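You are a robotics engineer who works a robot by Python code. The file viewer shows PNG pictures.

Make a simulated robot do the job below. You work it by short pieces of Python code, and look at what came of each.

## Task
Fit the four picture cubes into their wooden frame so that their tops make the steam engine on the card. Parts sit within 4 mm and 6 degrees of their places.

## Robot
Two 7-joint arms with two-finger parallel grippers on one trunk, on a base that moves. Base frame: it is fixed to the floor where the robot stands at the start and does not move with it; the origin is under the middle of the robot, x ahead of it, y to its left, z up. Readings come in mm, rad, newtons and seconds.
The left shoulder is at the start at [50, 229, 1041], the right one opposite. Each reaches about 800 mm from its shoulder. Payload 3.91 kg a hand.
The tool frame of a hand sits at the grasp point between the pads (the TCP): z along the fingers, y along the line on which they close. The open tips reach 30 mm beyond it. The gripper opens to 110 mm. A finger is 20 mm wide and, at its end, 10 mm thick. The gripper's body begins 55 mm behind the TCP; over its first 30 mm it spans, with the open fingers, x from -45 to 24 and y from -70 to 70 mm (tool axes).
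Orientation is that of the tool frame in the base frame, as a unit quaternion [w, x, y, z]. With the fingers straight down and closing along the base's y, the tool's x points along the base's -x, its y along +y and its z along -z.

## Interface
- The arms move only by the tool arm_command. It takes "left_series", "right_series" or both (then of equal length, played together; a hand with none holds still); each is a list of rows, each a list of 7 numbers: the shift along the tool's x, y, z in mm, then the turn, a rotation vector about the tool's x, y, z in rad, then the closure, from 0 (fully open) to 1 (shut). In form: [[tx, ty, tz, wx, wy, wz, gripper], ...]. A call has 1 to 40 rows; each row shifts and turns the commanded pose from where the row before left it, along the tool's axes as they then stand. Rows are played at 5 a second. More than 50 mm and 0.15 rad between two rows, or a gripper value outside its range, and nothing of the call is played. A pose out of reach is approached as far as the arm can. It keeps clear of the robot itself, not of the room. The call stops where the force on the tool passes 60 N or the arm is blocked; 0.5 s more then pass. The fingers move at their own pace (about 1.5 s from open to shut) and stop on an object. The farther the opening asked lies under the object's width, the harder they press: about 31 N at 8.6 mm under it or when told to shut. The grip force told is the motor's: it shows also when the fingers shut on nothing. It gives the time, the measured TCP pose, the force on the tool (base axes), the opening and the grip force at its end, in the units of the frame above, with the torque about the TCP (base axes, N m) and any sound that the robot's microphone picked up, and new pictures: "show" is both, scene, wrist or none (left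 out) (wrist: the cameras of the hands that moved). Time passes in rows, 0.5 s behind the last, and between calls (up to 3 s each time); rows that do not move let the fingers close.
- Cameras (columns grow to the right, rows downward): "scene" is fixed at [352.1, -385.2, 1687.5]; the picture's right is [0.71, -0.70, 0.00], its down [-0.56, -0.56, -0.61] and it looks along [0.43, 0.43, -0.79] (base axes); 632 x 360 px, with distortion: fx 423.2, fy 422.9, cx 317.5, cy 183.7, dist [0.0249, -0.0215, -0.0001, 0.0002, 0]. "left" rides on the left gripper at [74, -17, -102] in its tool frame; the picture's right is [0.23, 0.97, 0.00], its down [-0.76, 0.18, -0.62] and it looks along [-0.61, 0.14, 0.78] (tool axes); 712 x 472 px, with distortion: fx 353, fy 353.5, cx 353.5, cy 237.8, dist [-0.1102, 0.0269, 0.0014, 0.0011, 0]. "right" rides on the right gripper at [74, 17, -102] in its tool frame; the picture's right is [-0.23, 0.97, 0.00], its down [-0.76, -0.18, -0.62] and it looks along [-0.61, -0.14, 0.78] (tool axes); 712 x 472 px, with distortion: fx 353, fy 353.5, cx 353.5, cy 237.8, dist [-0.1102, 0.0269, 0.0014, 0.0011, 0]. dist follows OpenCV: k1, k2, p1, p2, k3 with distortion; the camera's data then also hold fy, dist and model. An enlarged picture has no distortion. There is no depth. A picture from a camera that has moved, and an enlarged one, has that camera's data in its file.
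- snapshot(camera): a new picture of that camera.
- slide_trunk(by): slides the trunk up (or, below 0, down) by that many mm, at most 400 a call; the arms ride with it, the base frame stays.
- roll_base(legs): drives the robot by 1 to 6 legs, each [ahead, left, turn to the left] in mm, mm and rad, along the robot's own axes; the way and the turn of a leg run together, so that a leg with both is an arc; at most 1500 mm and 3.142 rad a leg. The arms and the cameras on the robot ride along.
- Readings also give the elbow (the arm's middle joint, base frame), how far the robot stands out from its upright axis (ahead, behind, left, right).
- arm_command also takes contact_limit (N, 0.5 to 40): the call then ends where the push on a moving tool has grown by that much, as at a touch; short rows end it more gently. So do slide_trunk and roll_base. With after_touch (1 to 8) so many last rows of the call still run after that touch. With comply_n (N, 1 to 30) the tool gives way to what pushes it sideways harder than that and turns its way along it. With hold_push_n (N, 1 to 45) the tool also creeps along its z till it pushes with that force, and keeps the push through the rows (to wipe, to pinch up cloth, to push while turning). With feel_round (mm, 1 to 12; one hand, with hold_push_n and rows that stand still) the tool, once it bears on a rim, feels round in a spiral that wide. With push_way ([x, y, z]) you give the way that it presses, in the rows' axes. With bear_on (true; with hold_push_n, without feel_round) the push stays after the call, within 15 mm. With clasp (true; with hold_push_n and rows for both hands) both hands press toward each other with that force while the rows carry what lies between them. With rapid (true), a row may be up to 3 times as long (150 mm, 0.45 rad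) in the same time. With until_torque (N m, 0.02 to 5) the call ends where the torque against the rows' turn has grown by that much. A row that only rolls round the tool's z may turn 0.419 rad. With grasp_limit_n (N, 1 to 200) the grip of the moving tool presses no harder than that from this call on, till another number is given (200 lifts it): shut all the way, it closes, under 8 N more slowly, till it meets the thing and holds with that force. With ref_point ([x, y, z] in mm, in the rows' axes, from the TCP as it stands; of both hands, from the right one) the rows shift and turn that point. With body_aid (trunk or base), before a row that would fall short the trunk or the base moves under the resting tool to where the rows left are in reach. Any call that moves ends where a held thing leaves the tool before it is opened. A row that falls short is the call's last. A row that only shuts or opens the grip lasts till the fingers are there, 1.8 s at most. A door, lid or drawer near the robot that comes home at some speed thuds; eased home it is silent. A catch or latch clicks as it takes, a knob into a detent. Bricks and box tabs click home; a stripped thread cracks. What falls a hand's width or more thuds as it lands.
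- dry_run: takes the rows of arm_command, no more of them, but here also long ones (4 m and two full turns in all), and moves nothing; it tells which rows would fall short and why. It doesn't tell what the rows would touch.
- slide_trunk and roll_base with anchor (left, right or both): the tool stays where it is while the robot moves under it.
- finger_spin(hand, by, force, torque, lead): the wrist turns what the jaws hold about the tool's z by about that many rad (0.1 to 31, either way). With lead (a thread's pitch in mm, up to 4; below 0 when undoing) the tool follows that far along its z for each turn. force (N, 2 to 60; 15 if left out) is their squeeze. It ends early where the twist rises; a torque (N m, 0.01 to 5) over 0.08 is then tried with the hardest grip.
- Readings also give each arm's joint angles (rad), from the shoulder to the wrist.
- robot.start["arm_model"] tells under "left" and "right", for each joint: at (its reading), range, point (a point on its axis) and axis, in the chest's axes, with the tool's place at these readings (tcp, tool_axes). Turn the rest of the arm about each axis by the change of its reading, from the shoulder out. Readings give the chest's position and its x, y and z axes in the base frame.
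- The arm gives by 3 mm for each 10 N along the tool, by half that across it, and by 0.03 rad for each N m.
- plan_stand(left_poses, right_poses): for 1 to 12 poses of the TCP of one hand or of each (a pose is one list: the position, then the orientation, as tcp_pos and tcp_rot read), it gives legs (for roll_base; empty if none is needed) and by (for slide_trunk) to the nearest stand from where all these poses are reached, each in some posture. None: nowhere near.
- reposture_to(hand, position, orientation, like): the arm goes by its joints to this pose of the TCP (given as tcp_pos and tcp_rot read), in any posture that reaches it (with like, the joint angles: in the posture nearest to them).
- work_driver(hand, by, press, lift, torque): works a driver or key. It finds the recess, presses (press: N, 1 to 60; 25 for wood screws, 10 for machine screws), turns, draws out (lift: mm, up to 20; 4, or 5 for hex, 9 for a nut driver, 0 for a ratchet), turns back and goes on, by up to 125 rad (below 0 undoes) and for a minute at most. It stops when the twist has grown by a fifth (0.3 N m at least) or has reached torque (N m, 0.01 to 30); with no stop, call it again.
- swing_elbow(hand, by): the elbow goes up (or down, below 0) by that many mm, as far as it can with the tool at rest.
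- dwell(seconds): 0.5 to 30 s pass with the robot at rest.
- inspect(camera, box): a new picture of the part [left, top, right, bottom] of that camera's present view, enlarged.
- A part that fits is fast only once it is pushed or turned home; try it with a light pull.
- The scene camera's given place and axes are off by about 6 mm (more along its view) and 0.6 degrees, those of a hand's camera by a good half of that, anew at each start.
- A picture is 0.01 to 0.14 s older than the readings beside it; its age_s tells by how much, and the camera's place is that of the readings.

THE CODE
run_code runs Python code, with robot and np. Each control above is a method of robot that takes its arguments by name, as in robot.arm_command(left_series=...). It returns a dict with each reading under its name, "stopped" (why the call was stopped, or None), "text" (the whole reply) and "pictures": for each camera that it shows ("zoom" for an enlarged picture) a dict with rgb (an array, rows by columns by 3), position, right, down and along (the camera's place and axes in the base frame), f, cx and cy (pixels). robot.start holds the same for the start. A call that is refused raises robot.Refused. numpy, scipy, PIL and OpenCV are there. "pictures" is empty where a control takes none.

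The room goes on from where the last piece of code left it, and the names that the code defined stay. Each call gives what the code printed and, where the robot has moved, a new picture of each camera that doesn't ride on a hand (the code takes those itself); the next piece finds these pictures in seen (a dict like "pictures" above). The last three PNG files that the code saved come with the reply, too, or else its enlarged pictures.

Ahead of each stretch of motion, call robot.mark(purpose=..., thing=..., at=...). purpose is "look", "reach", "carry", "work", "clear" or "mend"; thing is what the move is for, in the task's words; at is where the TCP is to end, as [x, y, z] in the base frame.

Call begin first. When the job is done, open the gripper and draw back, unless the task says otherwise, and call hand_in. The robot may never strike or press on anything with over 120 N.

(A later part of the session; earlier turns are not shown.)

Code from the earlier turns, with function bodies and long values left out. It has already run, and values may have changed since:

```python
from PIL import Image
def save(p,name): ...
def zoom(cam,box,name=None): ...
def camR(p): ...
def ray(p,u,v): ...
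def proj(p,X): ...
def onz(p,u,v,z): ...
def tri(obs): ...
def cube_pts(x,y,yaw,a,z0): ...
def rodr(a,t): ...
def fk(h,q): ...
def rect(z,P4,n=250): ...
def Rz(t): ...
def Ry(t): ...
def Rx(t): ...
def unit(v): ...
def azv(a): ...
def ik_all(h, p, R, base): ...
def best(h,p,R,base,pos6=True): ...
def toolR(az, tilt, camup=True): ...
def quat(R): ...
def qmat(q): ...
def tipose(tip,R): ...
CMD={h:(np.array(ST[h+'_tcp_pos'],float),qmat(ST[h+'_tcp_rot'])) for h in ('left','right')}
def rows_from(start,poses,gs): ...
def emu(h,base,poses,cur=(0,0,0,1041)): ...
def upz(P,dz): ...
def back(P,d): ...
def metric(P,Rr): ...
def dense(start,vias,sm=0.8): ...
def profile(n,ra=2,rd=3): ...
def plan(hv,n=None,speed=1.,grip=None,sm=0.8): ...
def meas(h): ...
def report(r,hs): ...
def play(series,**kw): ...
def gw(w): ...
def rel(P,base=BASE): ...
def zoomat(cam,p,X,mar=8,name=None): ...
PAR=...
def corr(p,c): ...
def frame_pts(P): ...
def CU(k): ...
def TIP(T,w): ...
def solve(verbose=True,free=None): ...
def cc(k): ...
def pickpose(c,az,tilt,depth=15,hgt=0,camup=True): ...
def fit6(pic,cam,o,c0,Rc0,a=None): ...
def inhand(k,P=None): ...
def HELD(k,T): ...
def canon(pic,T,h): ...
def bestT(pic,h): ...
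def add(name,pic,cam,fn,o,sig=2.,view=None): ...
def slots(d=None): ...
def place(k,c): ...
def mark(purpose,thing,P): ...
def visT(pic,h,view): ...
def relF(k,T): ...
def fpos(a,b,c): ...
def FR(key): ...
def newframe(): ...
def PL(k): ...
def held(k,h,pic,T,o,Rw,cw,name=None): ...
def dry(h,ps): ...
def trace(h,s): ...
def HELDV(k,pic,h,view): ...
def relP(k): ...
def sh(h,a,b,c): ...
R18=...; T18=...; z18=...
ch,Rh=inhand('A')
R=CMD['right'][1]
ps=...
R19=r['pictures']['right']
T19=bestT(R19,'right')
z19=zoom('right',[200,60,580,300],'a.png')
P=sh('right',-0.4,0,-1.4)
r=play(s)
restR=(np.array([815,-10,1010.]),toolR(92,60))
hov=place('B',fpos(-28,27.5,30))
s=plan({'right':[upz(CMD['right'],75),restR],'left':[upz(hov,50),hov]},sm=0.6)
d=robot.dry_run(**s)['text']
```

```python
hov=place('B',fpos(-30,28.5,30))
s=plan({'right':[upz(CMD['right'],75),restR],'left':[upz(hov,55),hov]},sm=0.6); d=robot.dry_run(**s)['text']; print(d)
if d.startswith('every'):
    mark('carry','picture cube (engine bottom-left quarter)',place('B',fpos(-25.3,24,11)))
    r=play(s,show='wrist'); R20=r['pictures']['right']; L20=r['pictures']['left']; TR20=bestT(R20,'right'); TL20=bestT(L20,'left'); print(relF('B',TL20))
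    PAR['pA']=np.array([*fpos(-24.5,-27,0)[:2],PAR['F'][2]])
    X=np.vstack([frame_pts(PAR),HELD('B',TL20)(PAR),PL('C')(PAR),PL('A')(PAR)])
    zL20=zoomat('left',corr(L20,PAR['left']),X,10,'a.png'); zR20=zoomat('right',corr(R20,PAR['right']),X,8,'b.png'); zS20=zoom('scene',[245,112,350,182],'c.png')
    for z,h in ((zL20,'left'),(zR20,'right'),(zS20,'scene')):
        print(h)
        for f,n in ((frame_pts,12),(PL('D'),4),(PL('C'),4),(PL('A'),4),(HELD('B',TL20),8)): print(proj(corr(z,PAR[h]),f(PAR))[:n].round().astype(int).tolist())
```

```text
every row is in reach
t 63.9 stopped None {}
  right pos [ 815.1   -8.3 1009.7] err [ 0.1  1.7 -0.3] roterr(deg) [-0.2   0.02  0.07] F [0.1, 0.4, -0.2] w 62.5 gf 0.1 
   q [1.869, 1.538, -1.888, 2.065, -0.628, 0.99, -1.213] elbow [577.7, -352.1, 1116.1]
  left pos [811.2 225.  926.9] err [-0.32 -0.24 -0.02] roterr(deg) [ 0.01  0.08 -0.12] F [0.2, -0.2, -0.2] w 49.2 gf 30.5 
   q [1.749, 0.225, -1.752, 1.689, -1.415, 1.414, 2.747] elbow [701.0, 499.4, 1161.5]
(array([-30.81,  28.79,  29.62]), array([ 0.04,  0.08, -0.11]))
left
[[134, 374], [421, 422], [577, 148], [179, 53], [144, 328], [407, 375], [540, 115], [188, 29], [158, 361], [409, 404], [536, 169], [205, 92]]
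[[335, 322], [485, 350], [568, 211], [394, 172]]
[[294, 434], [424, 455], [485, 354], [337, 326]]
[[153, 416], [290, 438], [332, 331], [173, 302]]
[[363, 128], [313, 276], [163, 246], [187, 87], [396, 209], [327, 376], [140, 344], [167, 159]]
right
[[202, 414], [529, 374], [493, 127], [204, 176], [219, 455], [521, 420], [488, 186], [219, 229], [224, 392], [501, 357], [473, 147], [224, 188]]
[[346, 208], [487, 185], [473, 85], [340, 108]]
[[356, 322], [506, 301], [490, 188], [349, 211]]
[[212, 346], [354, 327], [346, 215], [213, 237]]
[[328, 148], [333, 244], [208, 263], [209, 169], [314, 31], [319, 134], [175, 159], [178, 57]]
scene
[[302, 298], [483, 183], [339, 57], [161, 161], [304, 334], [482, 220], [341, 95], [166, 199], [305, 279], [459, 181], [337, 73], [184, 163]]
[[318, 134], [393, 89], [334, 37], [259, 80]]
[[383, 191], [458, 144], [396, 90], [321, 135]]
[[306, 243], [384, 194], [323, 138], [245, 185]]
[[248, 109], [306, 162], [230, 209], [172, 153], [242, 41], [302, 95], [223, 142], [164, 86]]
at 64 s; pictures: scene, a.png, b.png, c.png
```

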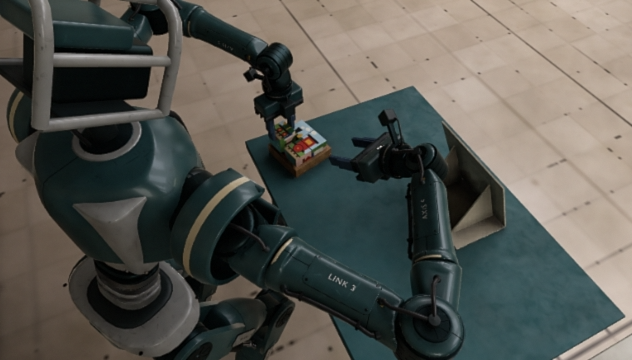

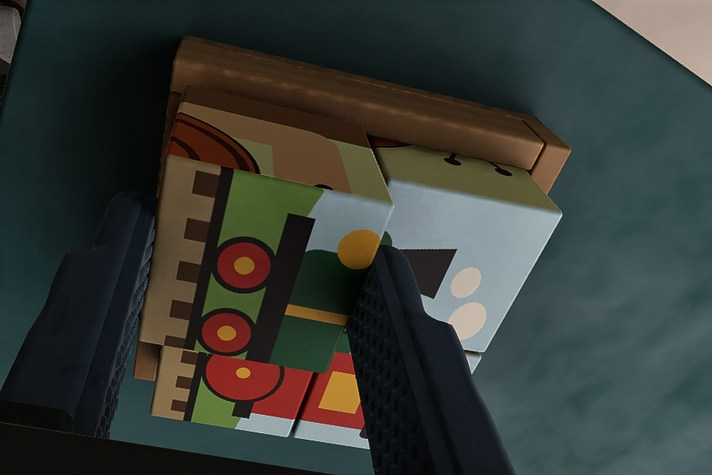

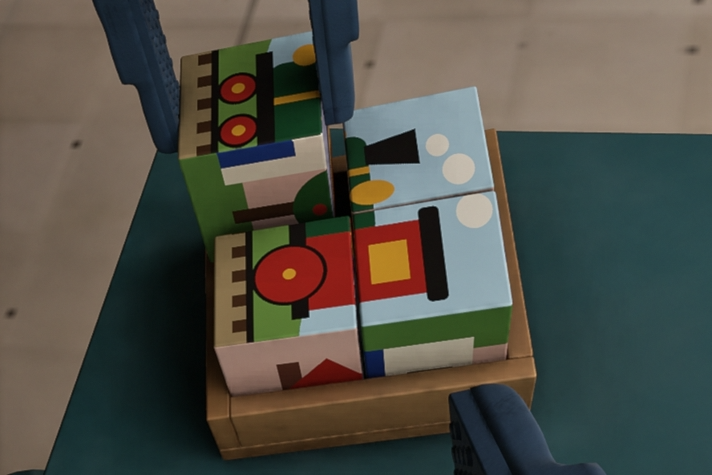

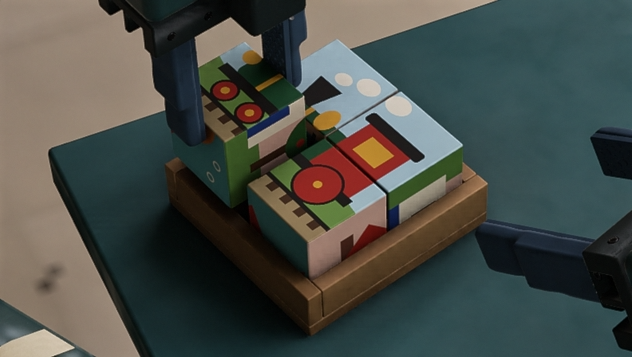

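```python
newframe()
for k in 'DC': PAR['p'+k+'2']=PAR['p'+k].copy()
HB=HELDV('B',L20,'left','vl20')
add('l20F',zL20,'left',frame_pts,{0:(133,377),2:(571,150),3:(174,59),7:(183,35),6:(535,118),10:(530,172)},1.5,'vl20')
add('l20D',zL20,'left',PL('D2'),{1:(482,351),2:(563,213),3:(390,177)},1.5,'vl20')
add('l20C',zL20,'left',PL('C2'),{0:(293,436),2:(481,355)},1.5,'vl20')
add('l20A',zL20,'left',PL('A'),{0:(151,415),1:(289,436)},1.5,'vl20')
add('hB2',canon(zL20,TL20,'left'),'left',HELD('B',TL20),{4:(395,206),5:(327,373),6:(139,342),7:(166,155),3:(186,84)},1.5)
add('r20F',zR20,'right',frame_pts,{0:(207,420),1:(537,375),2:(496,128),4:(224,460),8:(229,397),9:(508,359)},1.5,'v20')
add('r20D',zR20,'right',PL('D2'),{1:(493,187),2:(476,86)},1.5,'v20')
add('r20C',zR20,'right',PL('C2'),{0:(361,327),1:(512,304),2:(494,191),3:(353,215)},1.5,'v20')
add('r20A',zR20,'right',PL('A'),{0:(214,348),1:(357,328),2:(349,215),3:(215,238)},1.5,'v20')
add('r20B',zR20,'right',HB,{5:(322,135),6:(179,159),7:(181,57)},1.5,'v20')
add('s20F',zS20,'scene',frame_pts,{0:(308,300),1:(488,183),3:(165,164),4:(310,335),5:(486,220),7:(170,202),8:(312,281)},1.5)
add('s20D',zS20,'scene',PL('D2'),{1:(398,89),2:(337,39)},1.5)
add('s20C',zS20,'scene',PL('C2'),{0:(389,193),1:(463,145),2:(399,91),3:(325,136)},1.5)
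add('s20A',zS20,'scene',PL('A'),{0:(308,243),1:(387,194),2:(323,137),3:(247,185)},1.5)
add('s20B',zS20,'scene',HB,{4:(244,41),5:(303,95),6:(226,142),2:(231,209)},1.5)
solve()
print(relP('D2'),relP('C2'),relP('A')); print(relF('B',visT(L20,'left','vl20')),relF('B',CMD['left']))
```

```text
res {'sA': 1.5, 'sB': 2.0, 'sC': 1.3, 'sD': 1.7, 'sF': 2.3, 'r0C': 1.9, 'r0D': 3.9, 'rf1': 1.3, 'rf2': 1.3, 'lf1': 1.0, 'lf2': 1.4, 'r1D': 1.5, 'r1C': 2.0, 'r1F': 3.6, 'r1B': 0.7, 'sT1': 3.2, 'l0F': 1.6, 'r4F': 2.0, 'r4B': 3.5, 'r4C': 2.8, 'l4A': 1.1, 'l4F': 1.4, 'r2hD': 2.3, 'r4hD': 2.2, 's4hD': 1.0, 'l4hD': 1.6, 'r5F': 2.8, 'r6F': 1.4, 's6F': 0.7, 's6hD': 1.5, 's8F': 4.5, 's8D': 2.8, 'r8B': 1.2, 'hBr': 1.9, 'r10A': 2.0, 'r10F': 2.2, 'r10D': 1.7, 'l10C': 3.6, 'l10F': 3.9, 'l10B': 2.3, 's10B': 1.3, 'r12C': 2.8, 'hB': 1.2, 'hC': 2.3, 'r14F': 1.2, 'r14D': 0.7, 's14F': 2.7, 's14C': 1.0, 'r16A': 1.3, 'r16F': 1.8, 'r16D': 1.2, 'r16C': 1.3, 's16F': 1.7, 's16C': 2.2, 'hA': 1.8, 'r18F': 1.1, 'r18D': 1.6, 'hA2': 0.8, 'l20F': 1.2, 'l20D': 0.8, 'l20C': 0.6, 'l20A': 0.6, 'hB2': 1.4, 'r20F': 1.3, 'r20D': 0.5, 'r20C': 0.8, 'r20A': 1.2, 'r20B': 1.0, 's20F': 1.3, 's20D': 0.9, 's20C': 0.9, 's20A': 1.1, 's20B': 1.5}
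scene [-3.34 -1.43  3.37  0.52  0.42  0.57] +- [1.43 1.35 0.84 0.07 0.08 0.05]
right [-4.27  1.42 -0.78 -0.13 -0.14  0.01] +- [0.2  0.27 0.32 0.06 0.06 0.05]
left [-0.57 -1.7   0.3  -0.12  0.38  0.1 ] +- [0.33 0.37 0.41 0.09 0.1  0.07]
ZT [820.1] +- [0.27]
a [49.24] +- [0.07]
A [998.47 175.94   9.05] +- [0.3  0.29 0.16]
B [834.42 -18.24 -27.31] +- [0.26 0.26 0.21]
C [719.34 -19.51 -21.03] +- [0.25 0.25 0.15]
D [ 720.12 -293.33  -57.18] +- [0.35 0.32 0.2 ]
F [840.28 192.15  -3.52] +- [0.3  0.31 0.13]
Fd [118.74 101.51  29.39   7.95] +- [0.16 0.17 0.16 0.17]
tip [ 9.72  0.46 29.08] +- [0.11 0.17 0.37]
hD [ 6.93 -0.2  35.24  0.35 -0.39 -0.33] +- [0.21 0.16 0.35 0.26 0.26 0.18]
F0 [836.93 192.8   -3.92] +- [0.26 0.25 0.1 ]
F1 [839.12 192.43  -4.06] +- [0.43 0.44 0.15]
pD [866.11 218.39  -4.21] +- [0.27 0.27 0.22]
hBr [ 4.44 -0.   34.68  0.16 -0.14  0.28] +- [0.23 0.18 0.4  0.25 0.28 0.21]
hB [-0.47  0.08 44.17  0.22 -0.   -0.21] +- [0.28 0.17 0.41 0.24 0.24 0.18]
hC [12.92 -0.01 32.51  0.22 -0.21 -0.28] +- [0.27 0.19 0.43 0.28 0.33 0.22]
pC [863.22 167.72  -4.17] +- [0.32 0.3  0.35]
hA [ 9.61 -0.19 33.75  0.06 -0.12 -0.2 ] +- [0.25 0.17 0.44 0.27 0.32 0.19]
pA [813.57 168.57  -3.8 ] +- [0.33 0.36 0.37]
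F2 [839.45 194.48  -4.13] +- [0.24 0.24 0.1 ]
pD2 [867.01 216.31  -3.39] +- [0.36 0.38 0.37]
pC2 [864.14 165.54  -3.43] +- [0.33 0.35 0.36]
(array([25.19, 25.76]), np.float64(0.12)) (array([ 25.45, -25.1 ]), np.float64(0.09)) (array([-25.21, -25.17]), np.float64(-0.29))
(array([-30.63,  31.23,  29.41]), array([ 0.12,  0.08, -0.65])) (array([-30.54,  30.85,  29.9 ]), array([ 0.07,  0.06, -0.61]))
at 64 s; pictures: none, as the robot has not moved
```

```python
ps=[place('B',fpos(*q)) for q in [(-27,27.3,29.5),(-24.0,23.9,28.5),(-24.0,23.9,26),(-24.0,23.9,22),(-24.2,24.1,17.5),(-24.5,24.4,13.5),(-24.5,24.4,11.3)]]
r=play({'left_series':rows_from(CMD['left'],ps,[1]*len(ps))},show='wrist',contact_limit=4); L21=r['pictures']['left']; TL21=bestT(L21,'left'); print(relF('B',TL21))
zL21=zoomat('left',corr(L21,PAR['left']),X,10,'a.png'); zR21=zoomat('right',corr(R20,PAR['right']),X,8,'b.png'); zS21=zoom('scene',[245,112,350,182],'c.png')
```

```text
t 65.7 stopped None {}
  left pos [816.6 219.1 907.9] err [-0.51  0.61 -0.42] roterr(deg) [0.01 0.06 0.16] F [-0.7, 0.0, 0.1] w 49.2 gf 30.8 
   q [1.716, 0.201, -1.777, 1.66, -1.447, 1.384, 2.759] elbow [703.3, 494.5, 1150.2]
(array([-25.84,  25.75,  10.56]), array([0.09, 0.  , 0.09]))
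at 66 s; pictures: scene, a.png, b.png, c.png
```

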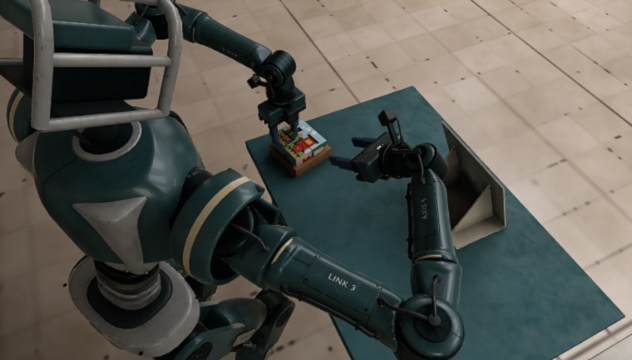

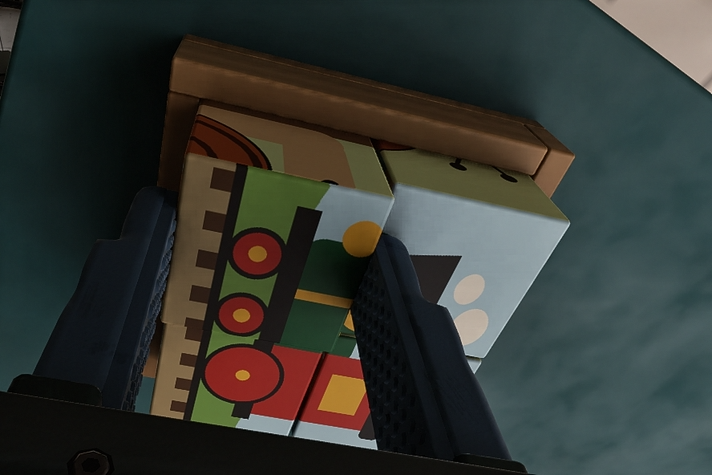

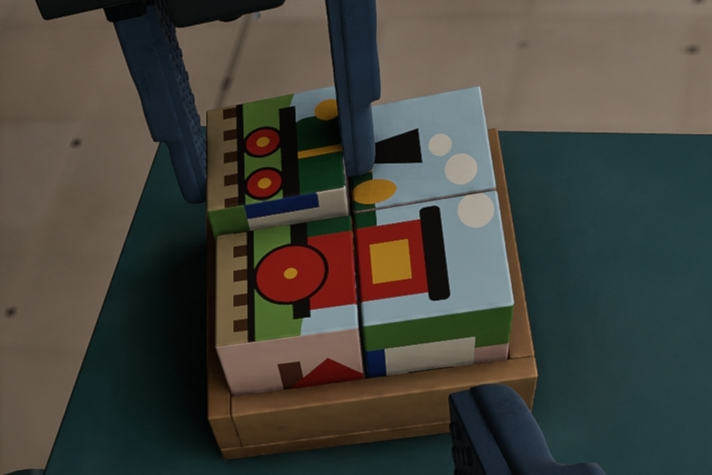

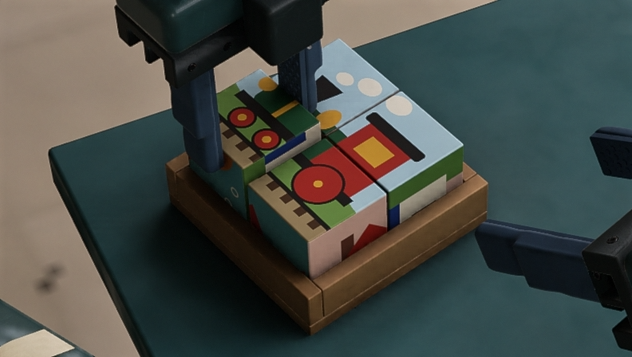

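```python
mark('clear','picture cube (engine bottom-left quarter)',CMD['left'])
r=play({'left_series':[[0,0,0,0,0,0,gw(58)]]}); print([l for l in r['text'].split('\n') if 'sound' in l or 'hear' in l])
zR22=zoomat('right',corr(R20,PAR['right']),X,8,'b.png'); zS22=zoom('scene',[245,112,350,182],'c.png')
```

```text
t 66.3 stopped None {}
  left pos [816.5 219.1 908. ] err [-0.61  0.61 -0.32] roterr(deg) [ 0.08 -0.02  0.08] F [0.0, 0.4, -0.5] w 58.0 gf 0.2 
   q [1.716, 0.201, -1.775, 1.66, -1.447, 1.384, 2.759] elbow [703.3, 494.5, 1150.2]
[]
at 66 s; pictures: scene, b.png, c.png
```

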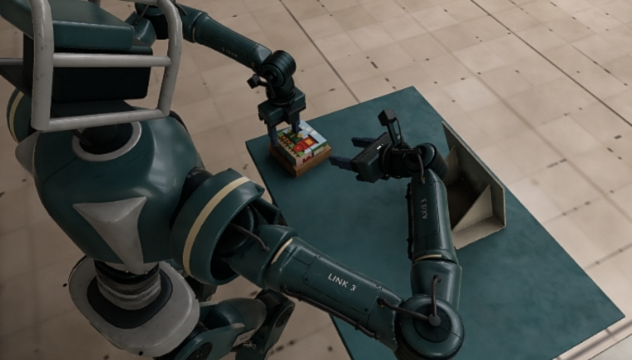

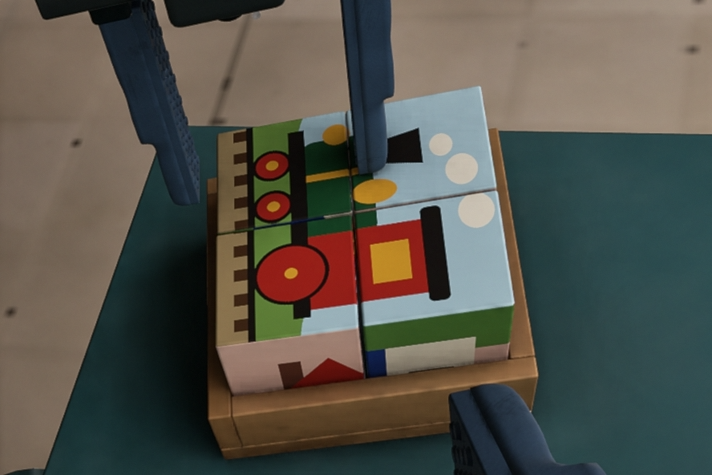

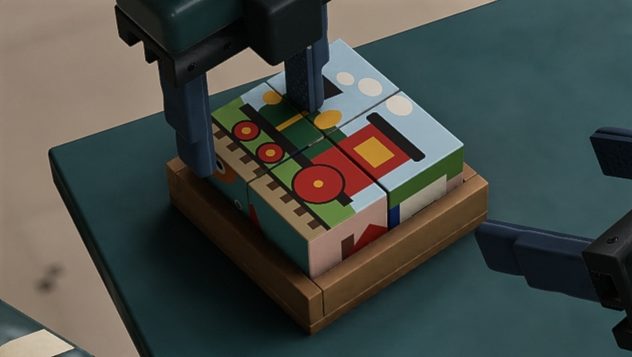

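```python
P=(CMD['left'][0]+[-25,70,150],CMD['left'][1])
s=plan({'left':[upz(CMD['left'],45),P]},grip={'left':lambda f:gw(58) if f<0.2 else 0.},sm=0.5)
s['right_series']=[[0,0,0,0,0,0,0.]]*len(s['left_series'])
d=robot.dry_run(**s)['text']; print(d)
if d.startswith('every'):
    mark('clear','wooden frame with the picture cubes',P); r=play(s)
zR23=zoomat('right',corr(R20,PAR['right']),X,8,'b.png'); zS23=zoom('scene',[245,112,350,182],'c.png')
top=np.array([fpos(a,b,24.6) for a,b in [(60,60),(60,-60),(-60,-60),(-60,60)]])
Image.fromarray(np.hstack([rect(corr(zS23,PAR['scene']),top,480),rect(corr(zR23,PAR['right']),top,480)])).save('a.png')
```

```text
every row is in reach
t 68.2 stopped None {}
  left pos [ 795.   290.2 1055.3] err [ 2.89  1.71 -3.02] roterr(deg) [ 0.08 -0.02  0.24] F [-1.1, 0.9, -0.2] w 109.7 gf 0.0 
   q [1.951, 0.435, -1.59, 1.763, -1.208, 1.642, 2.667] elbow [656.3, 557.1, 1219.0]
  right pos [ 815.1   -8.2 1009.6] err [ 0.1  1.8 -0.4] roterr(deg) [-0.2   0.08  0.29] F [0.4, 0.3, -0.7] w 109.8 gf 0.1 
   q [1.869, 1.538, -1.888, 2.065, -0.628, 0.991, -1.213] elbow [577.7, -352.1, 1116.1]
at 68 s; pictures: scene, b.png, c.png, a.png
```

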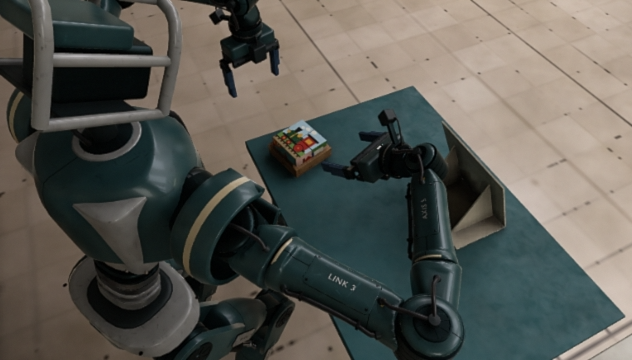

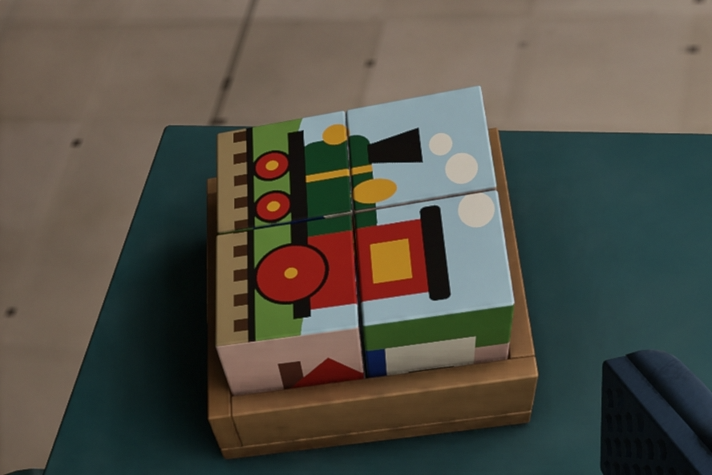

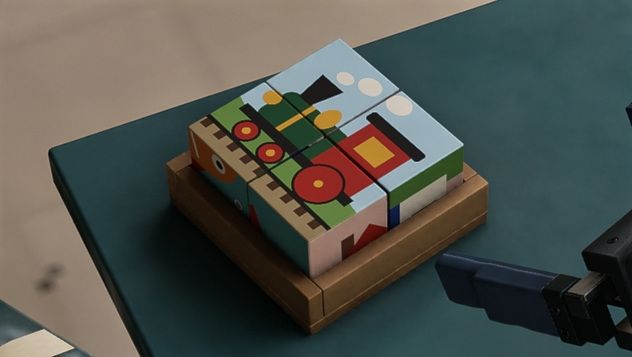

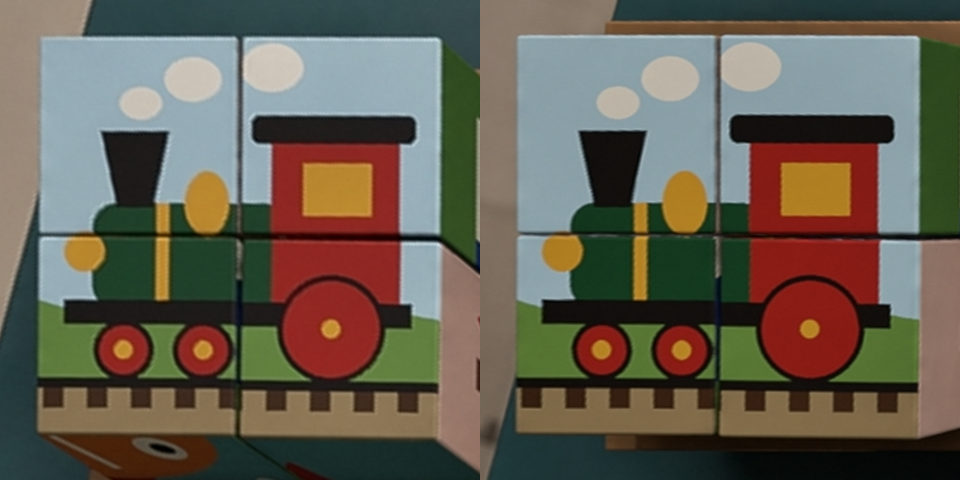

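Request:
hand_in()

```text
Handed in.
```

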